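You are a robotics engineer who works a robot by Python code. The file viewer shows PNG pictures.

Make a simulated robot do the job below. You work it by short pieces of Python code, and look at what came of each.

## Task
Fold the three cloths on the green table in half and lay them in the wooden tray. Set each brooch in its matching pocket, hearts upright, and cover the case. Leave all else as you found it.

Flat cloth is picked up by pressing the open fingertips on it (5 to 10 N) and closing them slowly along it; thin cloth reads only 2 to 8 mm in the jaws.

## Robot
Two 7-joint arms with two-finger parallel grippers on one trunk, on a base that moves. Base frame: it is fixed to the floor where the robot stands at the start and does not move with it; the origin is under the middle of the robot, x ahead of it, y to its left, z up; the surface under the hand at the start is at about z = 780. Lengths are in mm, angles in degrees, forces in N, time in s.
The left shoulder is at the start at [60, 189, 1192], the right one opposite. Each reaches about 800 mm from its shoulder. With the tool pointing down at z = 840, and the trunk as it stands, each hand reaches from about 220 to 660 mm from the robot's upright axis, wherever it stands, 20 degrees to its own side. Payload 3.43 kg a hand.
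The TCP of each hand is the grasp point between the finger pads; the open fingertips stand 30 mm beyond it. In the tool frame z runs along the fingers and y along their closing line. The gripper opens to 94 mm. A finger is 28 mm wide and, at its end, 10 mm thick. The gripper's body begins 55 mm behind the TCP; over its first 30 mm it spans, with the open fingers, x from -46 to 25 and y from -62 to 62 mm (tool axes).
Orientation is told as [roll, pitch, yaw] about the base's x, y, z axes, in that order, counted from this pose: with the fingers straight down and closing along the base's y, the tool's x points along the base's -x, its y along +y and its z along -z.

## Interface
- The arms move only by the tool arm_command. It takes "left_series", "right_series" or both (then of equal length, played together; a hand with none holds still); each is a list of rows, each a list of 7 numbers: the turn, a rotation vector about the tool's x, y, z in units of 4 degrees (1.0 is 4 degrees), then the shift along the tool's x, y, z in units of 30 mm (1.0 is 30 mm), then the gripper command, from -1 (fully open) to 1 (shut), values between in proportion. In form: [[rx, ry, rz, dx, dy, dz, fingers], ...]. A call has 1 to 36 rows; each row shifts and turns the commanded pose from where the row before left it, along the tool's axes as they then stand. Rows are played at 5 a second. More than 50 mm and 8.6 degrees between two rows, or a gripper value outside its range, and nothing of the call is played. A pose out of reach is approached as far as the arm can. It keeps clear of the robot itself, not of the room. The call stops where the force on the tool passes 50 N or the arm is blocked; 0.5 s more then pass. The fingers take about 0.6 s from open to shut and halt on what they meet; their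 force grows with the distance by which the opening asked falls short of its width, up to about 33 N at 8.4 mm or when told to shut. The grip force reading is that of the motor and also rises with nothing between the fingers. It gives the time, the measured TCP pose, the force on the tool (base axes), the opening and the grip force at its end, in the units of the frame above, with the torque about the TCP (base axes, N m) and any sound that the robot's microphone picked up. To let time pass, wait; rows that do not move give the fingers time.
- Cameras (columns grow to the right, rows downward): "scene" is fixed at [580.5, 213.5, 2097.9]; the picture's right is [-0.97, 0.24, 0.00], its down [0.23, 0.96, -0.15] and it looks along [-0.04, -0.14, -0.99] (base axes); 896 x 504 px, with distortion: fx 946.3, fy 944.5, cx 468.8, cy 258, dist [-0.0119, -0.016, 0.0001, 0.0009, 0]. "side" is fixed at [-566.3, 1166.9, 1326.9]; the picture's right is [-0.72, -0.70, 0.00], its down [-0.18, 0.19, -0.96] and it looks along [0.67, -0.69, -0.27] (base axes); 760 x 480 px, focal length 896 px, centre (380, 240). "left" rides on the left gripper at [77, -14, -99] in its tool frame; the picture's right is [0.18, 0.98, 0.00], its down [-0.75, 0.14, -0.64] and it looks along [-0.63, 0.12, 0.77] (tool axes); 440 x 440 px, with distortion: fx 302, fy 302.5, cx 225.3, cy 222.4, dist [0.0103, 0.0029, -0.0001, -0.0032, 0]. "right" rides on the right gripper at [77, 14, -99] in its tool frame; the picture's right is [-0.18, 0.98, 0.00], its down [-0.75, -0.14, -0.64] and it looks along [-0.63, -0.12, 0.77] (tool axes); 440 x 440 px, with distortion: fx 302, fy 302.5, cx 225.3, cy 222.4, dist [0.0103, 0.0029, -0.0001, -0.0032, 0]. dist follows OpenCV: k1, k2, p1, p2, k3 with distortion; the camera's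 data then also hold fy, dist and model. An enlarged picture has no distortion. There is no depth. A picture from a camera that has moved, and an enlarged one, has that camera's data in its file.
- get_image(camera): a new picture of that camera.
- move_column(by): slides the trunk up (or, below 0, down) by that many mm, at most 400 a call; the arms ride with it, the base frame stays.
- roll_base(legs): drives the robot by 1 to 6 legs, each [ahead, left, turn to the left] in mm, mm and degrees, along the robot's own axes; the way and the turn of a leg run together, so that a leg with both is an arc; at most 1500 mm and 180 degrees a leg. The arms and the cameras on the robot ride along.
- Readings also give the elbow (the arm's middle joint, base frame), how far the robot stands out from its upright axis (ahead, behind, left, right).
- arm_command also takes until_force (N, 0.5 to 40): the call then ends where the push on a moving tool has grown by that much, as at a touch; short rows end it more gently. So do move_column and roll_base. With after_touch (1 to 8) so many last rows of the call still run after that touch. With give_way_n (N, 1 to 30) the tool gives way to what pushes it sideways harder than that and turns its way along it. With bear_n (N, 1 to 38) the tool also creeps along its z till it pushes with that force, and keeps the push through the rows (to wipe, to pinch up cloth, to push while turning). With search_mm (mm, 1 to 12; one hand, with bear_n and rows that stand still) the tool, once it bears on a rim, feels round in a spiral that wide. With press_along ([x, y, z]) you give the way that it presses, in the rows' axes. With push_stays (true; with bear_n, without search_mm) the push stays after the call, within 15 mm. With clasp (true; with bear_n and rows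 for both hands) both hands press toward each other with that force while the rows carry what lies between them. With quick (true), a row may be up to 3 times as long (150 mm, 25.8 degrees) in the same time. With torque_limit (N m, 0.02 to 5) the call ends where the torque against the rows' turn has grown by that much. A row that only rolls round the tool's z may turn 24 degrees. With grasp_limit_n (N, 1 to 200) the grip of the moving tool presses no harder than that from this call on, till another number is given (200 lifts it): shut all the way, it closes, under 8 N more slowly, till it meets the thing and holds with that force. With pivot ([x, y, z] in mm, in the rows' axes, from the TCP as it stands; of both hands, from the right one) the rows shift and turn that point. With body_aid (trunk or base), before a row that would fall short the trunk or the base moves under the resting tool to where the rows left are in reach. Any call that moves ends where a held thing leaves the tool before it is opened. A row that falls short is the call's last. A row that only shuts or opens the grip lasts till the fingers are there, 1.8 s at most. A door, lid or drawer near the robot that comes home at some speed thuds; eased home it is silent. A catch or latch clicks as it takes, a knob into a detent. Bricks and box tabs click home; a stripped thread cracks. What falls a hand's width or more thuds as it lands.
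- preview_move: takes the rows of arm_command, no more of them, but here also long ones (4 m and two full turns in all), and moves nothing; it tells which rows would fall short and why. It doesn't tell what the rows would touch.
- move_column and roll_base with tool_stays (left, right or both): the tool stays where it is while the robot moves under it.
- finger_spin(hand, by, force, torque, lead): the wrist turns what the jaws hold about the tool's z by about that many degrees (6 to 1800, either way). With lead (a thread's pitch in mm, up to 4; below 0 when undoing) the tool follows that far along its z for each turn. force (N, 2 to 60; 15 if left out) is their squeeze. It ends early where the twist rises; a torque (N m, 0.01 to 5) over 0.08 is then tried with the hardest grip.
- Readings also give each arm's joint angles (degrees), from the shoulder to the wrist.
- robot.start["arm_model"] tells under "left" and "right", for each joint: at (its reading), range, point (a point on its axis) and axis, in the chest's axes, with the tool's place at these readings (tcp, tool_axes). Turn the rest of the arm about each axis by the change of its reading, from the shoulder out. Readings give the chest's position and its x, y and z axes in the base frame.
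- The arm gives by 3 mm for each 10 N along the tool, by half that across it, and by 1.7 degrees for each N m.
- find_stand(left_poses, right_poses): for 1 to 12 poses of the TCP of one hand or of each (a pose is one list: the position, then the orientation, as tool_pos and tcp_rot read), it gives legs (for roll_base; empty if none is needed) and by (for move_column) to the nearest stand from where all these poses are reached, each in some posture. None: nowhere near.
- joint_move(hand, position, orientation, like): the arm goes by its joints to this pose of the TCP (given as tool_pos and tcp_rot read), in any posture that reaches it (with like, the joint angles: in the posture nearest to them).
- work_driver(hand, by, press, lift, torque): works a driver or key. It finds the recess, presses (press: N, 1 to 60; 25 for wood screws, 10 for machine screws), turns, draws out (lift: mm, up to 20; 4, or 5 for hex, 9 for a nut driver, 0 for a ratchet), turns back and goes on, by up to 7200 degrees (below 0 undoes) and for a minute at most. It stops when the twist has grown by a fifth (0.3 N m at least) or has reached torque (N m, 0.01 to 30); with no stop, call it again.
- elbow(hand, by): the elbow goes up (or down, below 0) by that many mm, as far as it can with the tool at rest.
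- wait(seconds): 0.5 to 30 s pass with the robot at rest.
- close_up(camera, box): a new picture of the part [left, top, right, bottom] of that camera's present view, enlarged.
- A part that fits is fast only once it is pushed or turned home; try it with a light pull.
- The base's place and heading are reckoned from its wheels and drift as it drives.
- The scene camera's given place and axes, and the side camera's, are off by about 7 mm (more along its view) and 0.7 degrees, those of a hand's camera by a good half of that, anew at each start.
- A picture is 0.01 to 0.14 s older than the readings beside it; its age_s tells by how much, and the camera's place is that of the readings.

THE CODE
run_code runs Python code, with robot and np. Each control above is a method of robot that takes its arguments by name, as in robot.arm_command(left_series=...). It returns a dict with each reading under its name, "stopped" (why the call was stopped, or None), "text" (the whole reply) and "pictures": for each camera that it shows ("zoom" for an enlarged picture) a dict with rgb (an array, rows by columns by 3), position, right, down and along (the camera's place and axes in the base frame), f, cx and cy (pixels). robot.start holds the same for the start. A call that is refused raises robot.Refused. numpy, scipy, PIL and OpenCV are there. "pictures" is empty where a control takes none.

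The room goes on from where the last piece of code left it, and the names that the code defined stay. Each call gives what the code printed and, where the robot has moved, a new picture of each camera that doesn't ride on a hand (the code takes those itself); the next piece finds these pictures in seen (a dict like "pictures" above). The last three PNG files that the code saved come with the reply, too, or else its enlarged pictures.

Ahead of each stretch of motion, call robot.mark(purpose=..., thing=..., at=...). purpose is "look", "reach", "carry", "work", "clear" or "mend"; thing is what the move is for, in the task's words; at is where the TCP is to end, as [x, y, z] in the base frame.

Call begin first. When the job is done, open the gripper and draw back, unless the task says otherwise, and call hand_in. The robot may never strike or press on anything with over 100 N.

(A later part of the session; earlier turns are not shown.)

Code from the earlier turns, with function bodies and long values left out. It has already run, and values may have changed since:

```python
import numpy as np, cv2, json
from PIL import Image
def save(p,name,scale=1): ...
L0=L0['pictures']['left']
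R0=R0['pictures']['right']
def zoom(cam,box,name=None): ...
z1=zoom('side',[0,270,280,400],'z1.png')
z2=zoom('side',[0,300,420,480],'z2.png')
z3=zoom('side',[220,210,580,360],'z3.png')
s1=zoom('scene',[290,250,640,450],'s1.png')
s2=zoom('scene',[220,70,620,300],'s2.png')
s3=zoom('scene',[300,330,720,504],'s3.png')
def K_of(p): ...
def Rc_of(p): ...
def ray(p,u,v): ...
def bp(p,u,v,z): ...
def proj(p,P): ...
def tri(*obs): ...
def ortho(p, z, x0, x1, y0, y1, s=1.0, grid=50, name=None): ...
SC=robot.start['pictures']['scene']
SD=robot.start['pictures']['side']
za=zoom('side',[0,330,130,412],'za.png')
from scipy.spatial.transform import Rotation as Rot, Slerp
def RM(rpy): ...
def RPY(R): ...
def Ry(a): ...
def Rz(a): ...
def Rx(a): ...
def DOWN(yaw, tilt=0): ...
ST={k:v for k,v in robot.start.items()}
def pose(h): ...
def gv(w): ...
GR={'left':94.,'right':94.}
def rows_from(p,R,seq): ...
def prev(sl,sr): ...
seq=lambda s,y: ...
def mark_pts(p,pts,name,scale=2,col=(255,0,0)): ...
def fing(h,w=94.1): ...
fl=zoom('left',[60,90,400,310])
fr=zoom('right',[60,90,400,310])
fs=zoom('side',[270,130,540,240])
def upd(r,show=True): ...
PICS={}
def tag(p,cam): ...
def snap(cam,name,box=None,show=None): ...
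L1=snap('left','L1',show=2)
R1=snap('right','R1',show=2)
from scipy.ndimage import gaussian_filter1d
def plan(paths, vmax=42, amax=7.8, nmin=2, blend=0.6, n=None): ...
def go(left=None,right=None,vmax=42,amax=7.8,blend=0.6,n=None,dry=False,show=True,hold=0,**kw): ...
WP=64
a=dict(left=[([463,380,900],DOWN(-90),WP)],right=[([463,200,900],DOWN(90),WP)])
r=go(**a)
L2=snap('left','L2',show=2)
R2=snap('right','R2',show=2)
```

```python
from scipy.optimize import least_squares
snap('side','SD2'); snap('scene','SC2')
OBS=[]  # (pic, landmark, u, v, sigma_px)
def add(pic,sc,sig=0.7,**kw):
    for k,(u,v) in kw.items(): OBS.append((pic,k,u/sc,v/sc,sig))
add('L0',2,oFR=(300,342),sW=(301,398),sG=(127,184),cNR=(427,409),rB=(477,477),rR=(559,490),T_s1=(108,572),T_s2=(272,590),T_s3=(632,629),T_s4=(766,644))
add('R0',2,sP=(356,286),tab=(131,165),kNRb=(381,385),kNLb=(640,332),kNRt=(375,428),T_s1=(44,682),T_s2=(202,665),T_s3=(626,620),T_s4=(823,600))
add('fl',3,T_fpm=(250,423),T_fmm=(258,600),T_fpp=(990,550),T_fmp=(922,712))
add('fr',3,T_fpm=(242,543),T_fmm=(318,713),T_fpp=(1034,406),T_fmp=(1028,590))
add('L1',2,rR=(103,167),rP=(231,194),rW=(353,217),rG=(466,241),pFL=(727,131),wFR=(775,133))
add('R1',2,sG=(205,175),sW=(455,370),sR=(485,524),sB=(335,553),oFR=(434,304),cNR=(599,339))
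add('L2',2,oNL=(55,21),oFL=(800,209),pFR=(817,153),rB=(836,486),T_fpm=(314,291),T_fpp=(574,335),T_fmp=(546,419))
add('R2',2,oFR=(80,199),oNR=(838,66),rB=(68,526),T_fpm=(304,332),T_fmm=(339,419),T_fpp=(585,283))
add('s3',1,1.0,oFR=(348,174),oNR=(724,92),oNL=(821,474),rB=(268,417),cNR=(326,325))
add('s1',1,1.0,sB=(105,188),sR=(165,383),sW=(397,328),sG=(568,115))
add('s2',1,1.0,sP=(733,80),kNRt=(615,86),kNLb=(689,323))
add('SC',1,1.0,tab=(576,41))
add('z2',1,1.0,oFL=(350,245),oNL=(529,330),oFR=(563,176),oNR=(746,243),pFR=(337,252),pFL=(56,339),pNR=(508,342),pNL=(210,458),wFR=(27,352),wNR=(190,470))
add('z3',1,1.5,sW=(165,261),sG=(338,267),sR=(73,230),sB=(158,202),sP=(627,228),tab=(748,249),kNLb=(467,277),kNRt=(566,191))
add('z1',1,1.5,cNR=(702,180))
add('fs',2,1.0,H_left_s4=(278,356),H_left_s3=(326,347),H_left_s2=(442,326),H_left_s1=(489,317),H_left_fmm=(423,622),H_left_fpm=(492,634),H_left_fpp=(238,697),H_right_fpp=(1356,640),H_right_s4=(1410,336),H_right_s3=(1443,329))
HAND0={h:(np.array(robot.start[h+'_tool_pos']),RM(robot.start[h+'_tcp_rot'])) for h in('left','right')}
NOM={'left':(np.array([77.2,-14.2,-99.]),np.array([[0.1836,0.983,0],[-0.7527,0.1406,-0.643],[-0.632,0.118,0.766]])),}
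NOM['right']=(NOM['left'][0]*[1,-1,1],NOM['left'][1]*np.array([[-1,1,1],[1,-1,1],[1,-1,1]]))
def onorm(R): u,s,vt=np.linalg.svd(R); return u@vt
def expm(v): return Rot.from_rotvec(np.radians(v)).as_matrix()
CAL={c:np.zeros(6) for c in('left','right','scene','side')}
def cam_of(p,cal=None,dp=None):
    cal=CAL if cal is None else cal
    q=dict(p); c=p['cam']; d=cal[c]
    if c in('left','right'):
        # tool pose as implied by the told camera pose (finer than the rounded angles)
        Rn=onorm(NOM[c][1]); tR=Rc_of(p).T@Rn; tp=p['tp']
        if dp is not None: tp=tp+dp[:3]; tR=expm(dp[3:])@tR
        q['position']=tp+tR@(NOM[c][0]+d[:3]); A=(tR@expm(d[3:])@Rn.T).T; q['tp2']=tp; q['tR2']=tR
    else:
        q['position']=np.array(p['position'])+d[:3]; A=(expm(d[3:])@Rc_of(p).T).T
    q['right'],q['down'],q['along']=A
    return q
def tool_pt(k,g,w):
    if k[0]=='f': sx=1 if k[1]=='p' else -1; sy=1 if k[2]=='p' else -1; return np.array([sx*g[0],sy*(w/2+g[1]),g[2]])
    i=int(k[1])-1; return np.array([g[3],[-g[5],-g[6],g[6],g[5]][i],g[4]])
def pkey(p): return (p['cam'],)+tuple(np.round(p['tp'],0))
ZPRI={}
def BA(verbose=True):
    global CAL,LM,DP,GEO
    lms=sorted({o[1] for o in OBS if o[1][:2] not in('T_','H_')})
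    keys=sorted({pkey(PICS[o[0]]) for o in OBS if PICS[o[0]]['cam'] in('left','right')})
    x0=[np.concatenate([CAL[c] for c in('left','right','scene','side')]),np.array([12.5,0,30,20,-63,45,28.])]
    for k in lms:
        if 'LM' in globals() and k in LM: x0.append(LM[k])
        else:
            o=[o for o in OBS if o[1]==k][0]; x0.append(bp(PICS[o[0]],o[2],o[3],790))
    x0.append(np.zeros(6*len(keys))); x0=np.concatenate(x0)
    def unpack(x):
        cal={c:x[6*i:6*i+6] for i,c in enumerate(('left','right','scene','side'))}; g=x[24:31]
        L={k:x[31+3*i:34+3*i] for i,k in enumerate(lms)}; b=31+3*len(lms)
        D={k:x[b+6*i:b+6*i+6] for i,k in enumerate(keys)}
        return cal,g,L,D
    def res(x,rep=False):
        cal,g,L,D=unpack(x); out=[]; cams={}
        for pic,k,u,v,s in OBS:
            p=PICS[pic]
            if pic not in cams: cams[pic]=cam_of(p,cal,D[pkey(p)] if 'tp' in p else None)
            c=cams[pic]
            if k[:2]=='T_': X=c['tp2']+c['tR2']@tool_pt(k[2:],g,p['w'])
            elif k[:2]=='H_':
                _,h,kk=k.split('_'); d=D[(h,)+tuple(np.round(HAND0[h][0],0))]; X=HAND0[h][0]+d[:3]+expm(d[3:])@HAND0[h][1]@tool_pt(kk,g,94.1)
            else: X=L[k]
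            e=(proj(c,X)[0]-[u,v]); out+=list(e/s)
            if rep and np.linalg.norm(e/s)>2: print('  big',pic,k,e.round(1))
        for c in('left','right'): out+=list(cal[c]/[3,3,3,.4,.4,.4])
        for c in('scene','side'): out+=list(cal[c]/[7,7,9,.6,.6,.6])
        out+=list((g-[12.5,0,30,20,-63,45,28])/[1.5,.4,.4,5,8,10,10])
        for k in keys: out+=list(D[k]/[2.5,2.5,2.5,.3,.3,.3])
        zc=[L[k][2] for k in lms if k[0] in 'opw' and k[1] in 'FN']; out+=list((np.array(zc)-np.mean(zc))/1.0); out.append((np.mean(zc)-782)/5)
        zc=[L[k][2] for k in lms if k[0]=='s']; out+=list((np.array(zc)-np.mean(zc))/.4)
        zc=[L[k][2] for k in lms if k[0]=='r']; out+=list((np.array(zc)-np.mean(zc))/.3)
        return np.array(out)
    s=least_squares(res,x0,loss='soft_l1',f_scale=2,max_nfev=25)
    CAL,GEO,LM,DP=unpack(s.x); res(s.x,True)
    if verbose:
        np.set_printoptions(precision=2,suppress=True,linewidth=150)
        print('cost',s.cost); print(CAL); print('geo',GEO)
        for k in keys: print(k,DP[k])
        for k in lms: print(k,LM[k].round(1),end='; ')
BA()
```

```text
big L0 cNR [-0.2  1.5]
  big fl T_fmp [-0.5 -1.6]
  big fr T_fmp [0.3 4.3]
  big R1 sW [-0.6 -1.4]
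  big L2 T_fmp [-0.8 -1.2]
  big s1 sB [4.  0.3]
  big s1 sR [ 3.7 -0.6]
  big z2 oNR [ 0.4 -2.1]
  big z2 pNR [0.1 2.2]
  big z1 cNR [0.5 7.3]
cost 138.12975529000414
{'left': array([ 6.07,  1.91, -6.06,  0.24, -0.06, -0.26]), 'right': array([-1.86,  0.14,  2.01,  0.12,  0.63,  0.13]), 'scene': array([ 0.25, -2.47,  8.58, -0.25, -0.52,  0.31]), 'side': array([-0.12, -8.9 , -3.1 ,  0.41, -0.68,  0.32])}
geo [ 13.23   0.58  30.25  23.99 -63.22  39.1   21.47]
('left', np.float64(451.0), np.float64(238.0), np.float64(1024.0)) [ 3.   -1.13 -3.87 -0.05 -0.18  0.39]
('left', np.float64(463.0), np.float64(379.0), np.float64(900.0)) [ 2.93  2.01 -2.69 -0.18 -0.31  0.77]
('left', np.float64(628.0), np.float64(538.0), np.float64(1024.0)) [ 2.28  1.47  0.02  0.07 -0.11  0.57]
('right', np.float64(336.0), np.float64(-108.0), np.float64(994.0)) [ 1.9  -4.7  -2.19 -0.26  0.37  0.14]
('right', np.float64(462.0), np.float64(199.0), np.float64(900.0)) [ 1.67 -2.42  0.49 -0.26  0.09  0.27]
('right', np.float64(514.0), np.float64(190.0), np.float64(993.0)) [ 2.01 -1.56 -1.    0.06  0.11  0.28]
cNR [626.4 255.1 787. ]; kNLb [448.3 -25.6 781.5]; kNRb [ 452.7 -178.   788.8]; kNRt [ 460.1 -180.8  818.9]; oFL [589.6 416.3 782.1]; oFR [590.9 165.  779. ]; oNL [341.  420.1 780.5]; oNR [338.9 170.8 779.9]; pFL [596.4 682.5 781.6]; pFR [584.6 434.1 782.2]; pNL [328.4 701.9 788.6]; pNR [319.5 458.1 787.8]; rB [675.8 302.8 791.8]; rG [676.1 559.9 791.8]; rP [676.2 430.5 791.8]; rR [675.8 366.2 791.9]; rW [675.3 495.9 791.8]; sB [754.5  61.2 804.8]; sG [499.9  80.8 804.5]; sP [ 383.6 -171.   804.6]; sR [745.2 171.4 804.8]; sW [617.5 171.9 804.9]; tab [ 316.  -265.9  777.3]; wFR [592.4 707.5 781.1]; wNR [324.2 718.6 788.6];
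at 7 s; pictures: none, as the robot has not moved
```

```python
def ortho(p,z,x0,x1,y0,y1,s=1.0,grid=50,name=None,cal=True):
    if cal and 'cam' in p: p=cam_of(p)
    W=int((y1-y0)*s); H=int((x1-x0)*s)
    ys=y1-(np.arange(W)+.5)/s; xs=x1-(np.arange(H)+.5)/s
    X,Y=np.meshgrid(xs,ys,indexing='ij')
    uv=(proj(p,np.stack([X.ravel(),Y.ravel(),np.full(X.size,z)],1))-.5).astype(np.float32)
    im=np.ascontiguousarray(cv2.remap(np.asarray(p['rgb']).astype(np.uint8),uv[:,0].reshape(H,W),uv[:,1].reshape(H,W),cv2.INTER_CUBIC))
    if grid:
        ov=im.copy()
        for x in np.arange(np.ceil(x0/grid)*grid,x1+1,grid):
            r=int((x1-x)*s); cv2.line(ov,(0,r),(W,r),(255,255,255),1)
        for y in np.arange(np.ceil(y0/grid)*grid,y1+1,grid):
            c=int((y1-y)*s); cv2.line(ov,(c,0),(c,H),(255,255,255),1)
        im=cv2.addWeighted(ov,.25,im,.75,0)
        for x in np.arange(np.ceil(x0/grid)*grid,x1+1,grid):
            r=int((x1-x)*s); cv2.putText(im,str(int(x)),(2,r-2),0,.4,(255,255,0),1)
        for y in np.arange(np.ceil(y0/grid)*grid,y1+1,grid):
            c=int((y1-y)*s); cv2.putText(im,str(int(y)),(c+2,12),0,.4,(0,255,255),1)
    if name: Image.fromarray(im).save(name)
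    return im
a=ortho(L2,783,300,640,280,480,2.5); b=ortho(R2,780,300,640,120,320,2.5)
Image.fromarray(np.hstack([a,b])).save('o1.png')
for p,pts in((L2,[(55,21),(800,209)]),(R2,[(838,66),(80,199)])):
    for z in(778,781,784): print(z,[bp(cam_of(p),u/2,v/2,z).round(1) for u,v in pts])
ortho(PICS['z2'],781,300,640,130,760,2,name='o2.png')
```

```text
778 [array([334.8, 419. , 778. ]), array([590.5, 411.5, 778. ])]
781 [array([336.3, 419.6, 781. ]), array([588.7, 412.1, 781. ])]
784 [array([337.9, 420.1, 784. ]), array([586.9, 412.8, 784. ])]
778 [array([336.7, 174.7, 778. ]), array([589.2, 167.2, 778. ])]
781 [array([338.3, 174. , 781. ]), array([587.3, 166.6, 781. ])]
784 [array([339.8, 173.3, 784. ]), array([585.4, 166. , 784. ])]
at 7 s; pictures: o1.png, o2.png
```

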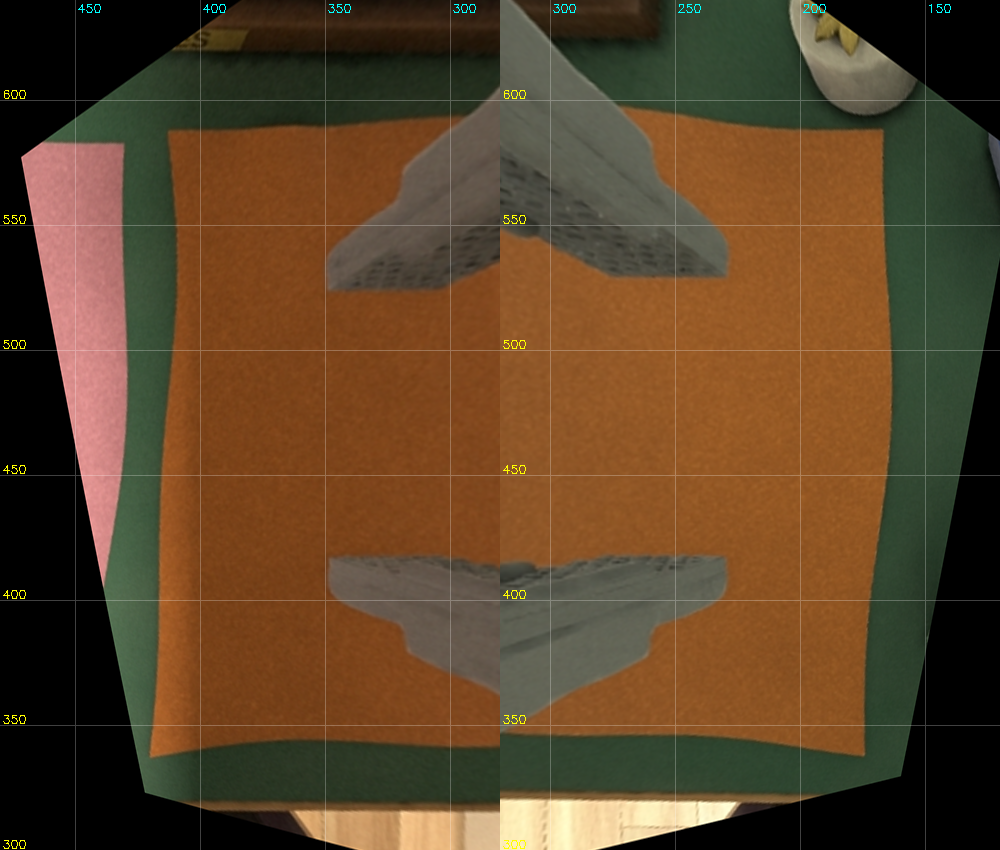

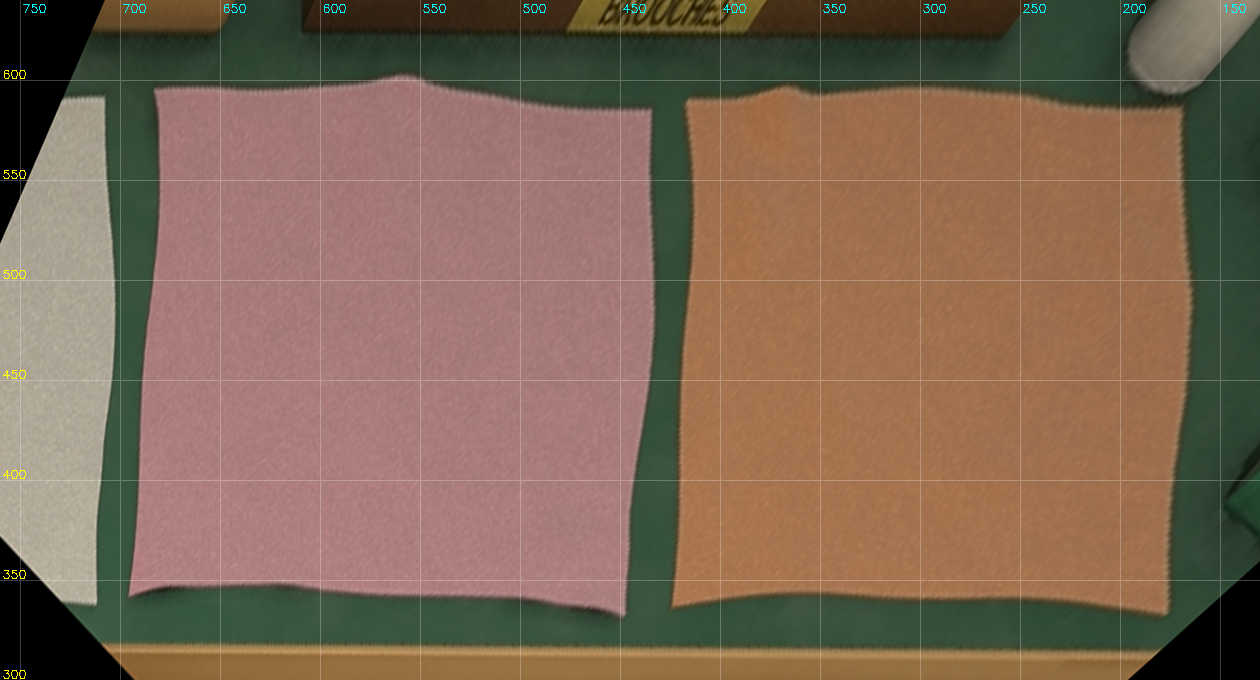

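```python
def pinch(w0,bear=7,settle=7,step=5.3):
    ws=[w0]*settle+list(np.linspace(w0,0,int(round(w0/step))+1)[1:])+[0,0]
    rows=[[0,0,0,0,0,0,gv(w)] for w in ws]
    r=robot.arm_command(left_series=rows,right_series=rows,bear_n=bear)
    GR['left']=GR['right']=0
    return upd(r)
def both(name,s=1.6):
    a=snap('left','L'+name); b=snap('right','R'+name)
    save(np.hstack([a['rgb'],b['rgb']]),'both.png',s); return a,b
go(left=[([464.5,380,818],DOWN(-90))],right=[([464.5,199,816],DOWN(90))],vmax=30)
both('2b')
robot.mark(purpose='work',thing='orange cloth',at=[464.5,380,810])
r=pinch(WP); print(r['text'])
both('3')
zoom('side',[170,230,430,400],'zs.png');
```

```text
5 rows
t 9.2 stopped None base [180.3, 299.7, 0.0] chest [178.5, 297.6, 1188.5]
  left [463.7, 379.9, 818.8] [0.1, 0.0, -90.0] F [0.0, 0.0, 0.3] w 63.9 g 0.1
  right [463.2, 199.1, 816.7] [-0.1, -0.1, 89.9] F [-0.1, 0.0, 0.2] w 64.4 g 0.0
t 16.1 stopped None base [180.3, 299.7, 0.0] chest [177.3, 297.8, 1188.4]
  left [463.5, 379.9, 813.3] [0.0, 0.3, -90.0] F [-0.7, -0.1, 5.4] w 1.6 g 32.9
  right [462.7, 199.6, 810.7] [0.2, 0.0, 90.1] F [-2.5, 0.9, 7.3] w 2.1 g 33.3
time_s: 16.1
left_tool_pos: [463.5, 379.9, 813.3]
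left_tcp_rot: [0.0, 0.3, -90.0]
left_contact_force: [-0.7, -0.1, 5.4]
left_mean force: [-0.23, 0.3, 6.34]
left_ft_torque: [-0.01, 0.01, 0.01]
left_width: 1.6
left_grasp_force: 32.9
left_joint angles: [-25.5, 35.9, 50.9, 101.1, 1.8, -7.8, -66.4]
left_elbow: [465.2, 377.9, 1292.1]
right_tool_pos: [462.7, 199.6, 810.7]
right_tcp_rot: [0.2, 0.0, 90.1]
right_contact_force: [-2.5, 0.9, 7.3]
right_mean force: [0.5, -0.1, 6.29]
right_ft_torque: [0.04, 0.02, 0.01]
right_width: 2.1
right_grasp_force: 33.3
right_joint angles: [-21.7, 35.6, 52.4, 101.2, -0.1, -9.1, -68.1]
right_elbow: [471.1, 202.9, 1288.9]
left joints allow a turn about the tool's z of: [100.0, -360.0]
right joints allow a turn about the tool's z of: [240.0, -100.0]
trunk travel left (down, up): [-764.0, 226.0]
robot x, y, heading: [180.3, 299.7, 0.0]
stands out: [370.0, 240.0, 280.0, 270.0]
chest position: [177.3, 297.8, 1188.4]
chest axes: [[1.0, 0.0025, -0.0004], [-0.0025, 1.0, 0.0], [0.0004, 0.0, 1.0]]
at 17 s; pictures: scene, side, both.png, zs.png
```

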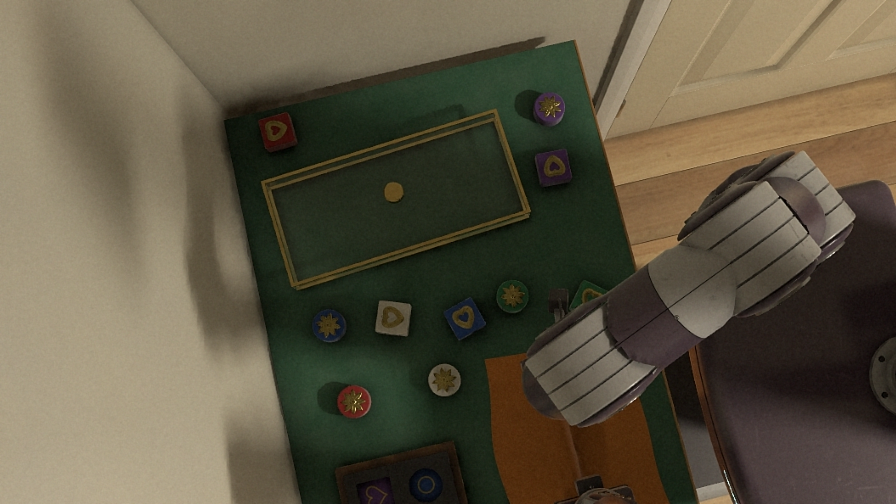

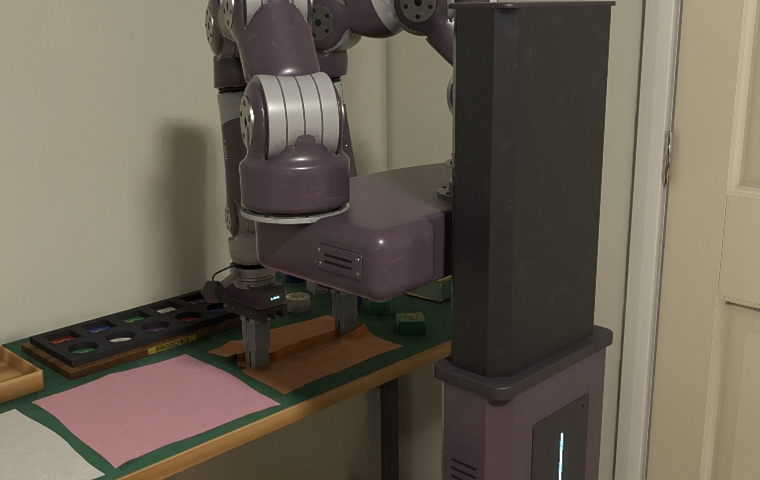

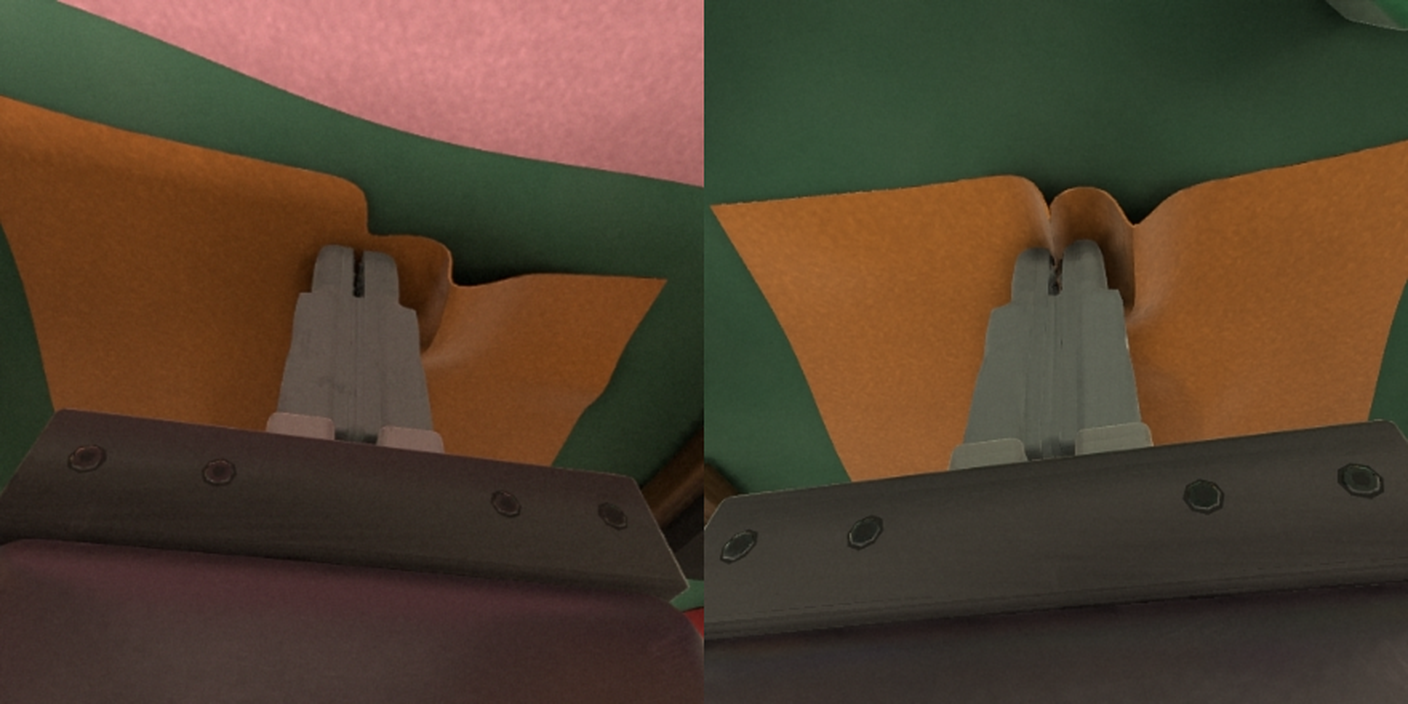

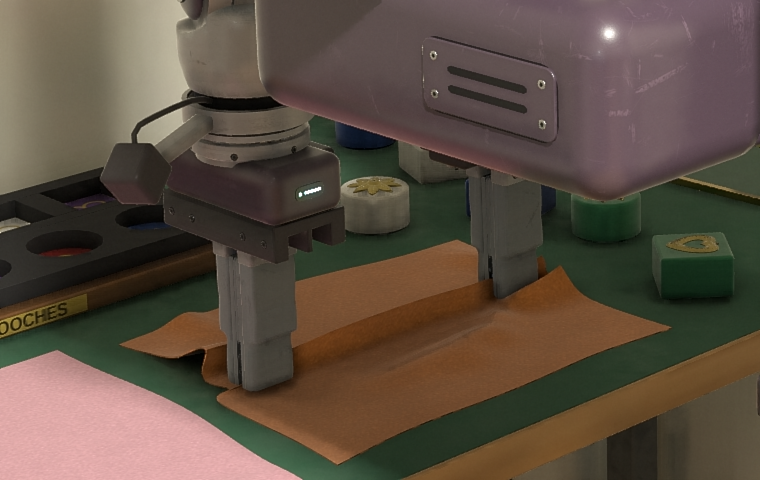

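```python
a=snap('left','L3z',[150,80,350,280]); b=snap('right','R3z',[130,80,330,280])
save(np.hstack([a['rgb'],b['rgb']]),'both.png',1.7)
a=ortho(PICS['L3'],783,320,620,300,480,2.5); b=ortho(PICS['R3'],781,320,620,120,300,2.5)
c=ortho(snap('scene','SC3',[460,330,700,504]),780,320,620,140,440,2.5)
Image.fromarray(np.hstack([a,b,c])).save('o1.png')
snap('side','SD3',[200,305,410,400],show=2);
```

```text
at 22 s; pictures: both.png, o1.png, SD3.png
```

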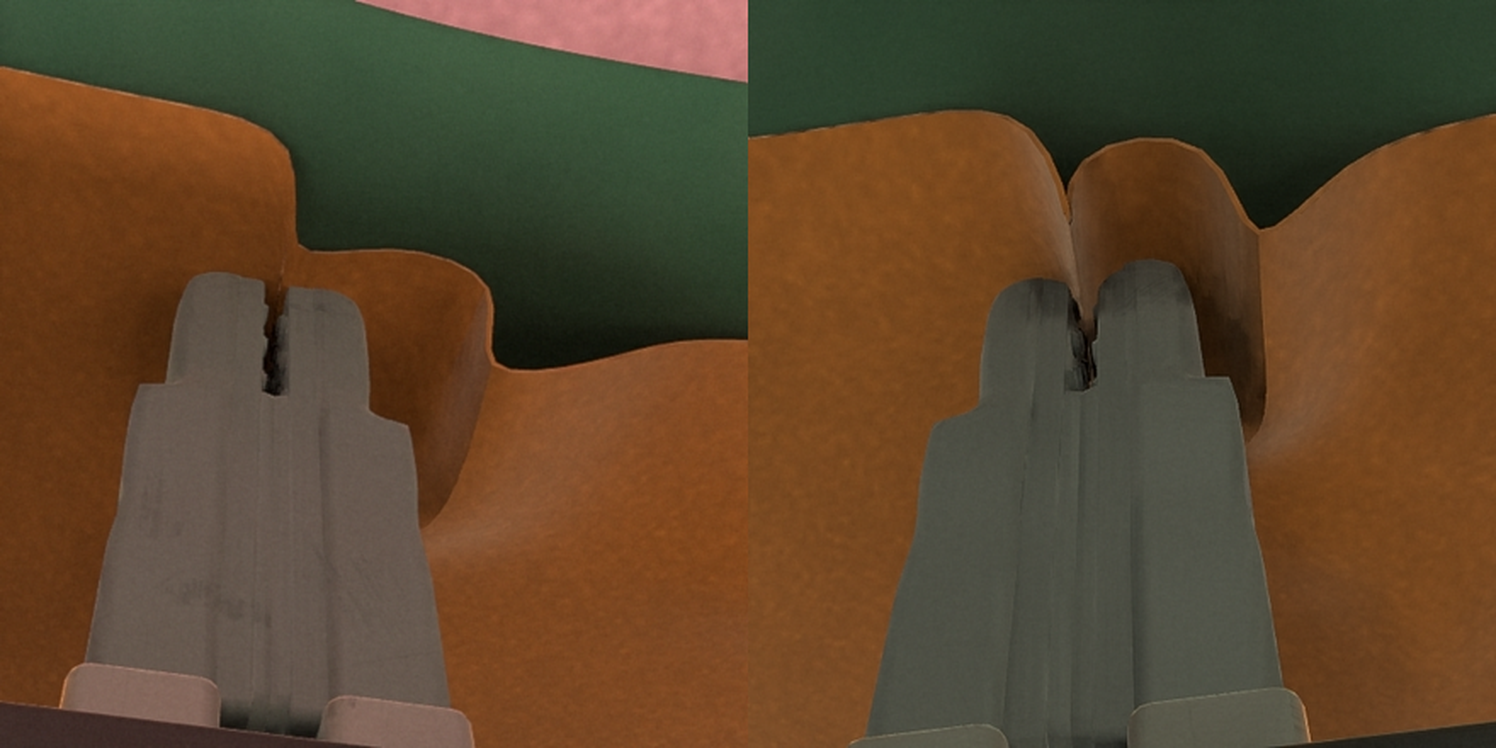

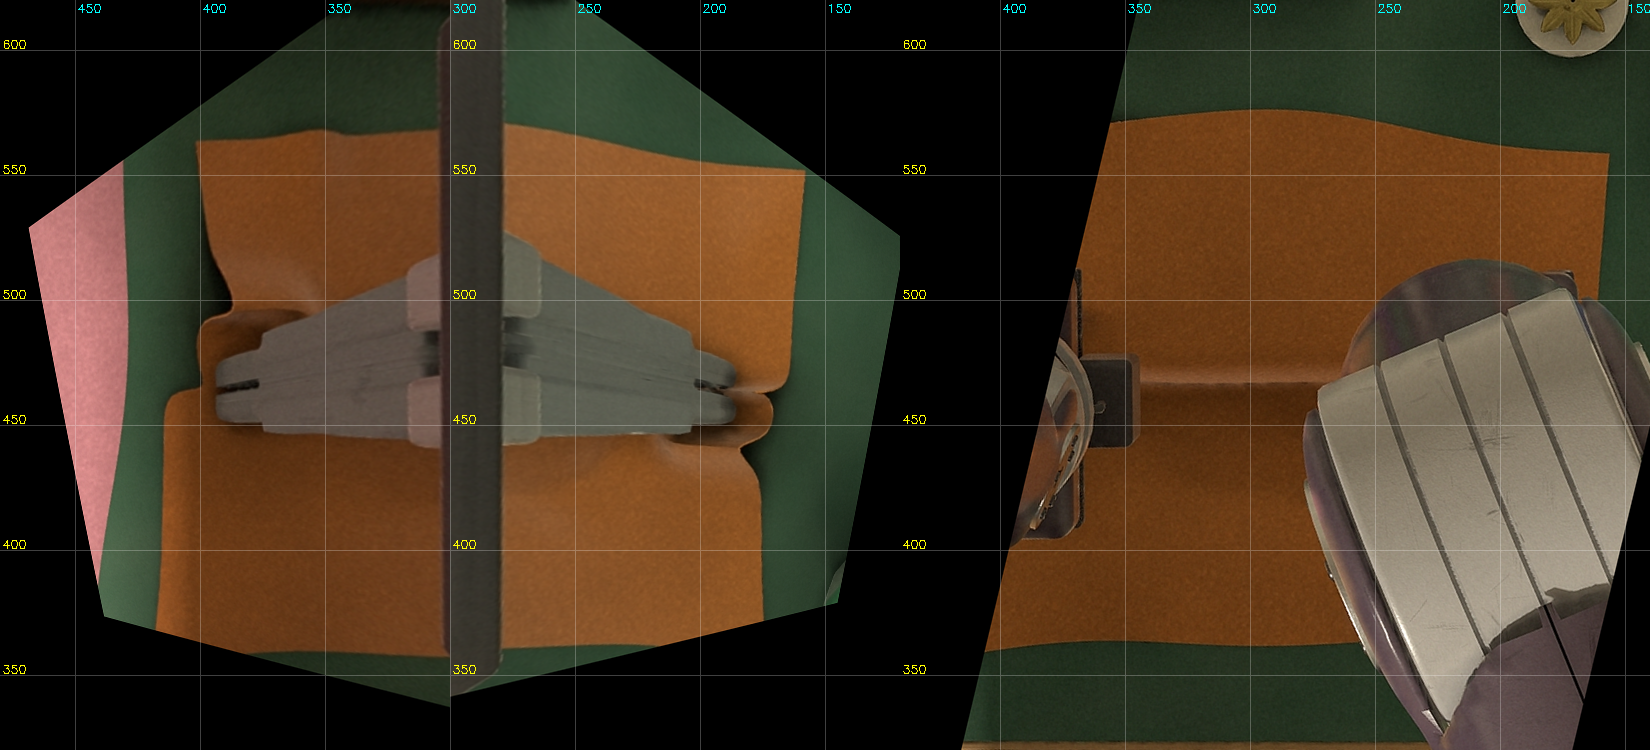

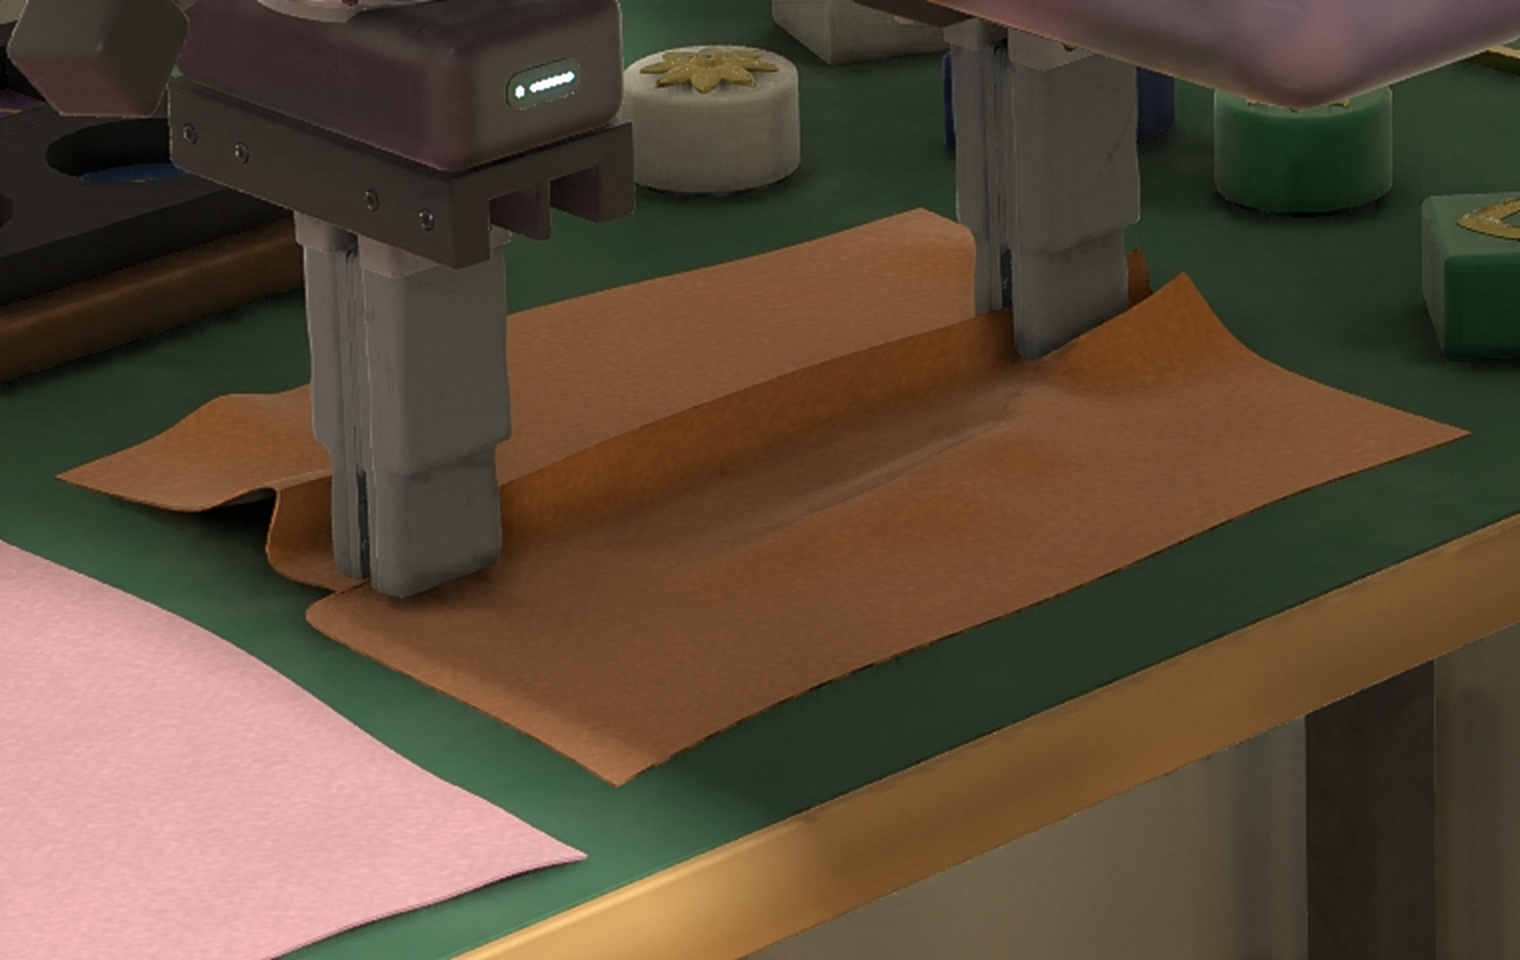

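```python
robot.mark(purpose='work',thing='orange cloth',at=[475,380,978])
go(left=[([475,380,978],DOWN(-90))],right=[([475,199.5,975.5],DOWN(90))],vmax=20,blend=1.0)
both('4')
snap('side','SD4',[170,230,430,400],show=2);
```

```text
11 rows
t 24.7 stopped None base [180.3, 299.7, 0.0] chest [177.9, 297.5, 1194.5]
  left [474.4, 380.5, 976.1] [0.3, -0.1, -90.0] F [-0.1, -0.7, -0.1] w 1.6 g 32.9
  right [474.9, 199.4, 973.3] [0.1, 0.0, 90.1] F [-0.2, 0.7, 0.2] w 2.1 g 33.4
at 26 s; pictures: scene, side, both.png, SD4.png
```

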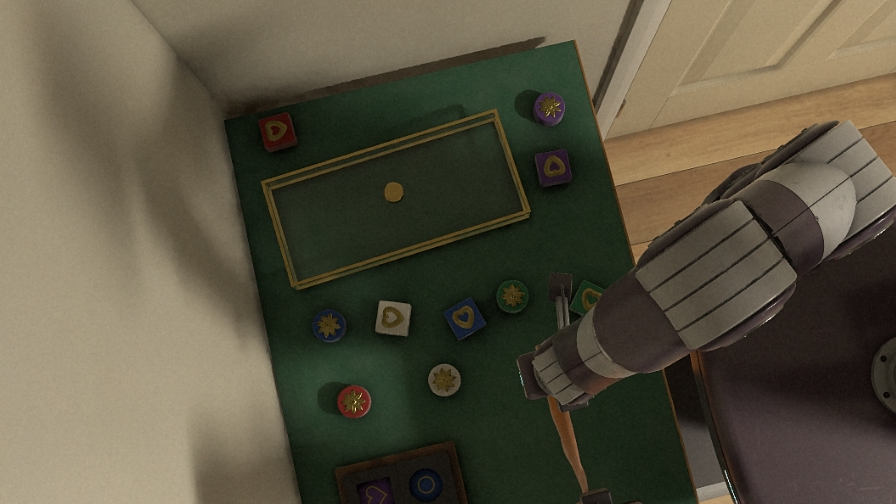

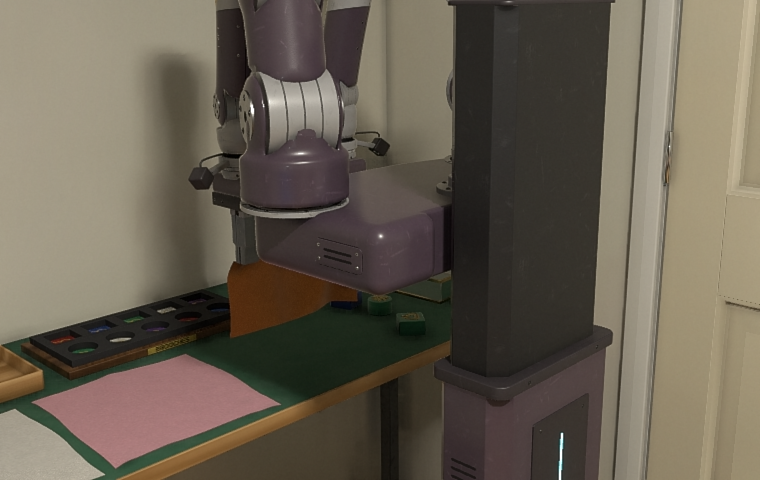

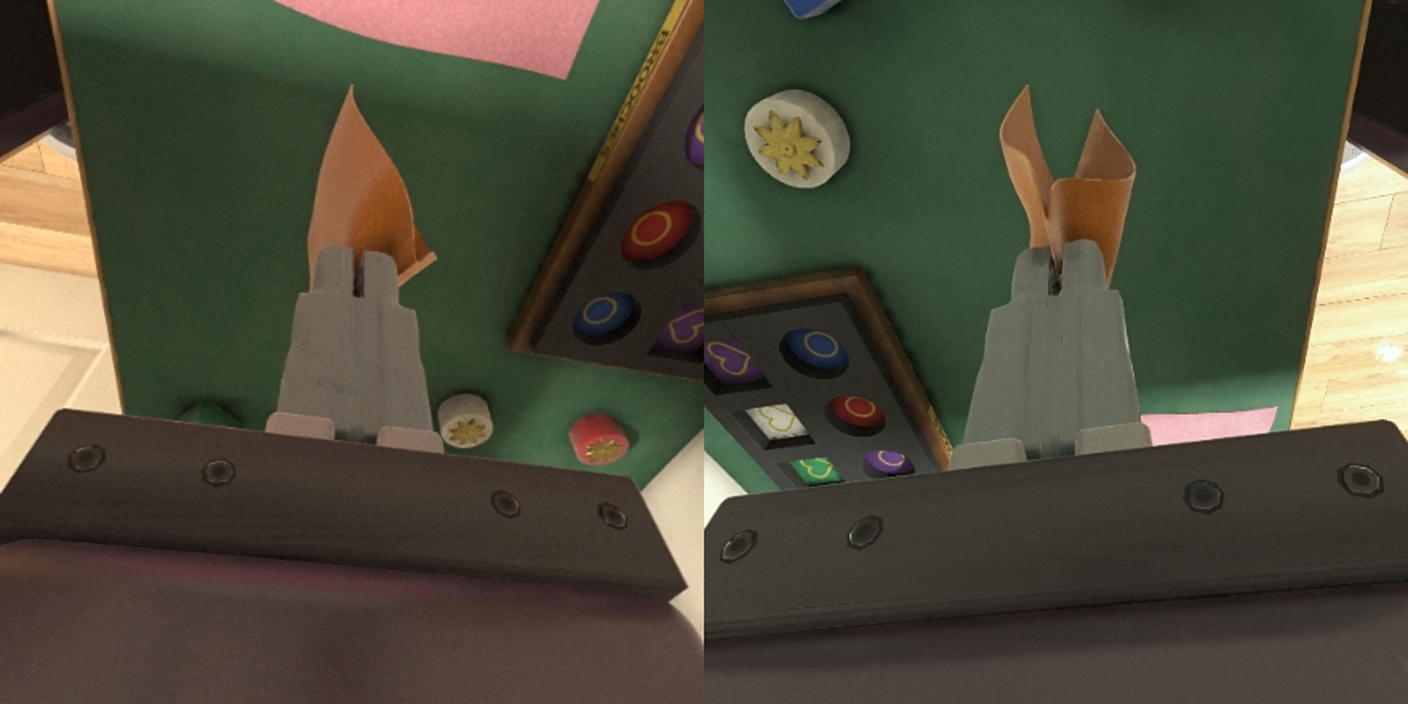

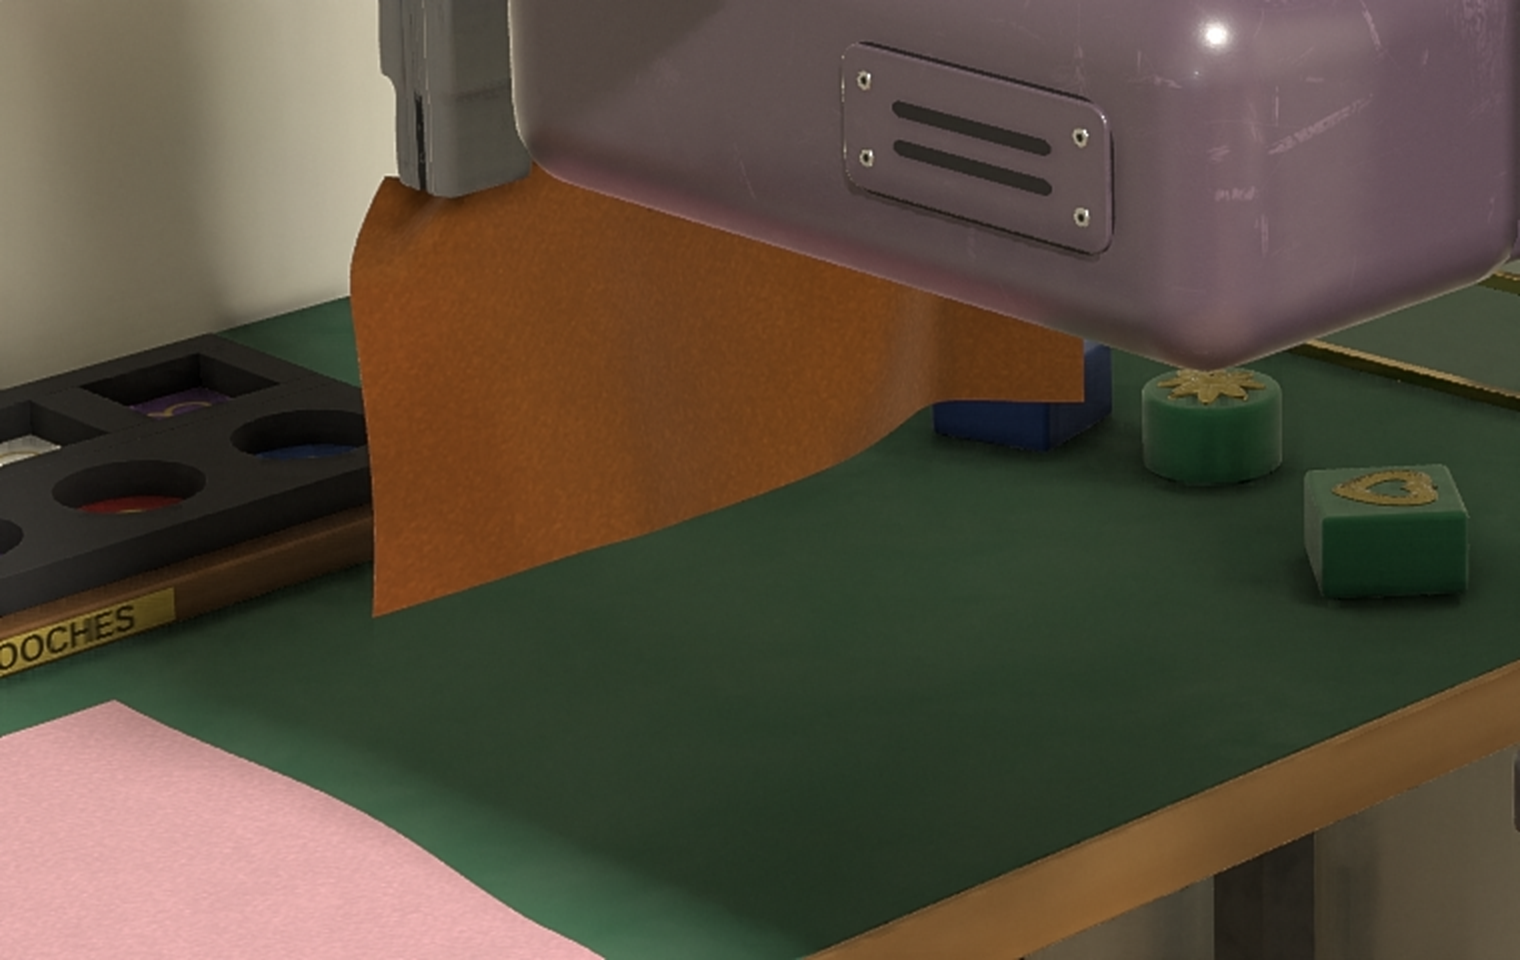

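```python
C=lambda n: cam_of(PICS[n])
print('NL',tri((C('SD4'),374/2,617/2),(C('L4'),352/1.6,87/1.6)))
print('NR',tri((C('SD4'),1083/2,402/2),(C('R4'),(1098-704)/1.6,110/1.6)))
for z in(820,830,840,850): print(z,'FL',bp(C('L4'),435/1.6,258/1.6,z),'FR',bp(C('R4'),(1028-704)/1.6,87/1.6,z))
a=snap('left','L4z',[150,40,310,200]); b=snap('right','R4z',[140,40,300,200])
save(np.hstack([a['rgb'],b['rgb']]),'both.png',1.7)
snap('scene','SC4',[480,370,680,504],show=1.5);
```

```text
NL (array([469.98, 419.91, 833.63]), [5.1, 5.1])
NR (array([456.25, 178.57, 833.54]), [0.2, 0.2])
820 FL [532.7  332.27 820.  ] FR [486.08 166.19 820.  ]
830 FL [529.98 337.3  830.  ] FR [485.07 164.51 830.  ]
840 FL [527.27 342.33 840.  ] FR [484.05 162.83 840.  ]
850 FL [524.55 347.36 850.  ] FR [483.03 161.15 850.  ]
at 26 s; pictures: both.png, SC4.png
```

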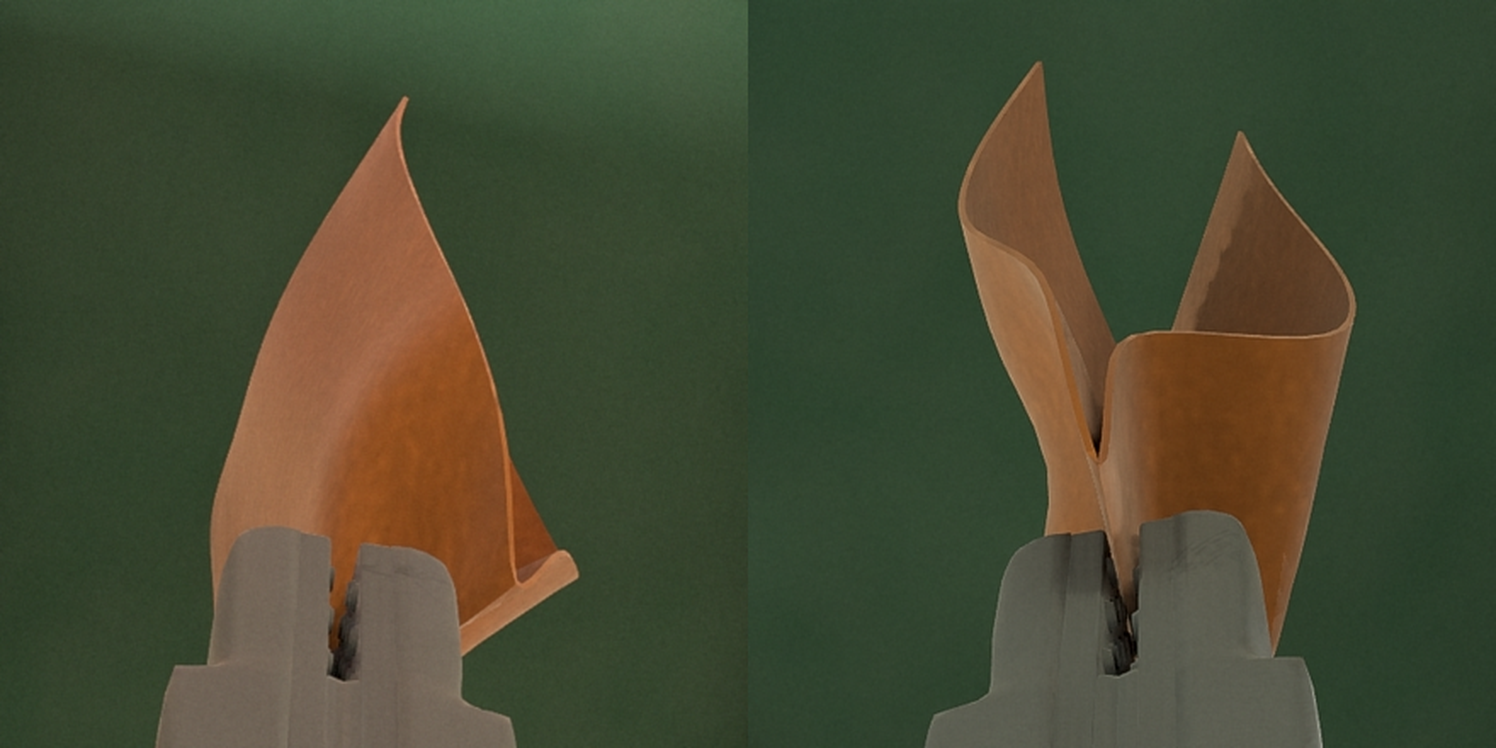

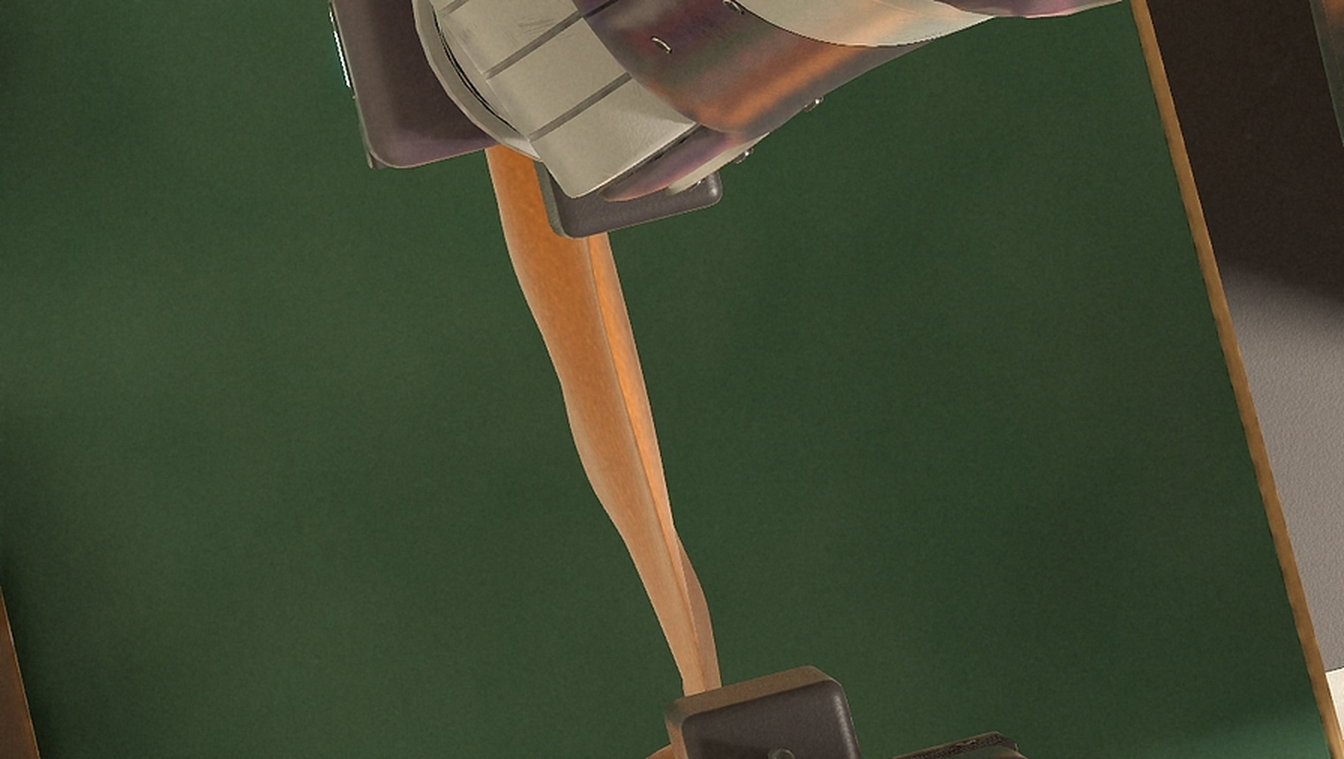

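```python
robot.mark(purpose='carry',thing='orange cloth',at=[475,885,976])
r=upd(robot.roll_base(legs=[[0,505,0]]))
both('5',1.8);
```

```text
t 33.8 stopped stopped in leg 1: the robot was blocked (the scanner: something stands in the base's way); the commanded pose is now the measured one base [174.3, 782.8, 0.4] chest [174.9, 781.8, 1194.5]
  left [471.4, 866.4, 975.9] [0.1, -0.3, -89.7] F [-0.2, -1.0, -0.1] w 1.6 g 32.6
  right [472.7, 685.4, 973.2] [0.1, 0.0, 90.4] F [-0.4, 0.8, 0.4] w 2.1 g 33.3
at 34 s; pictures: scene, side, both.png
```

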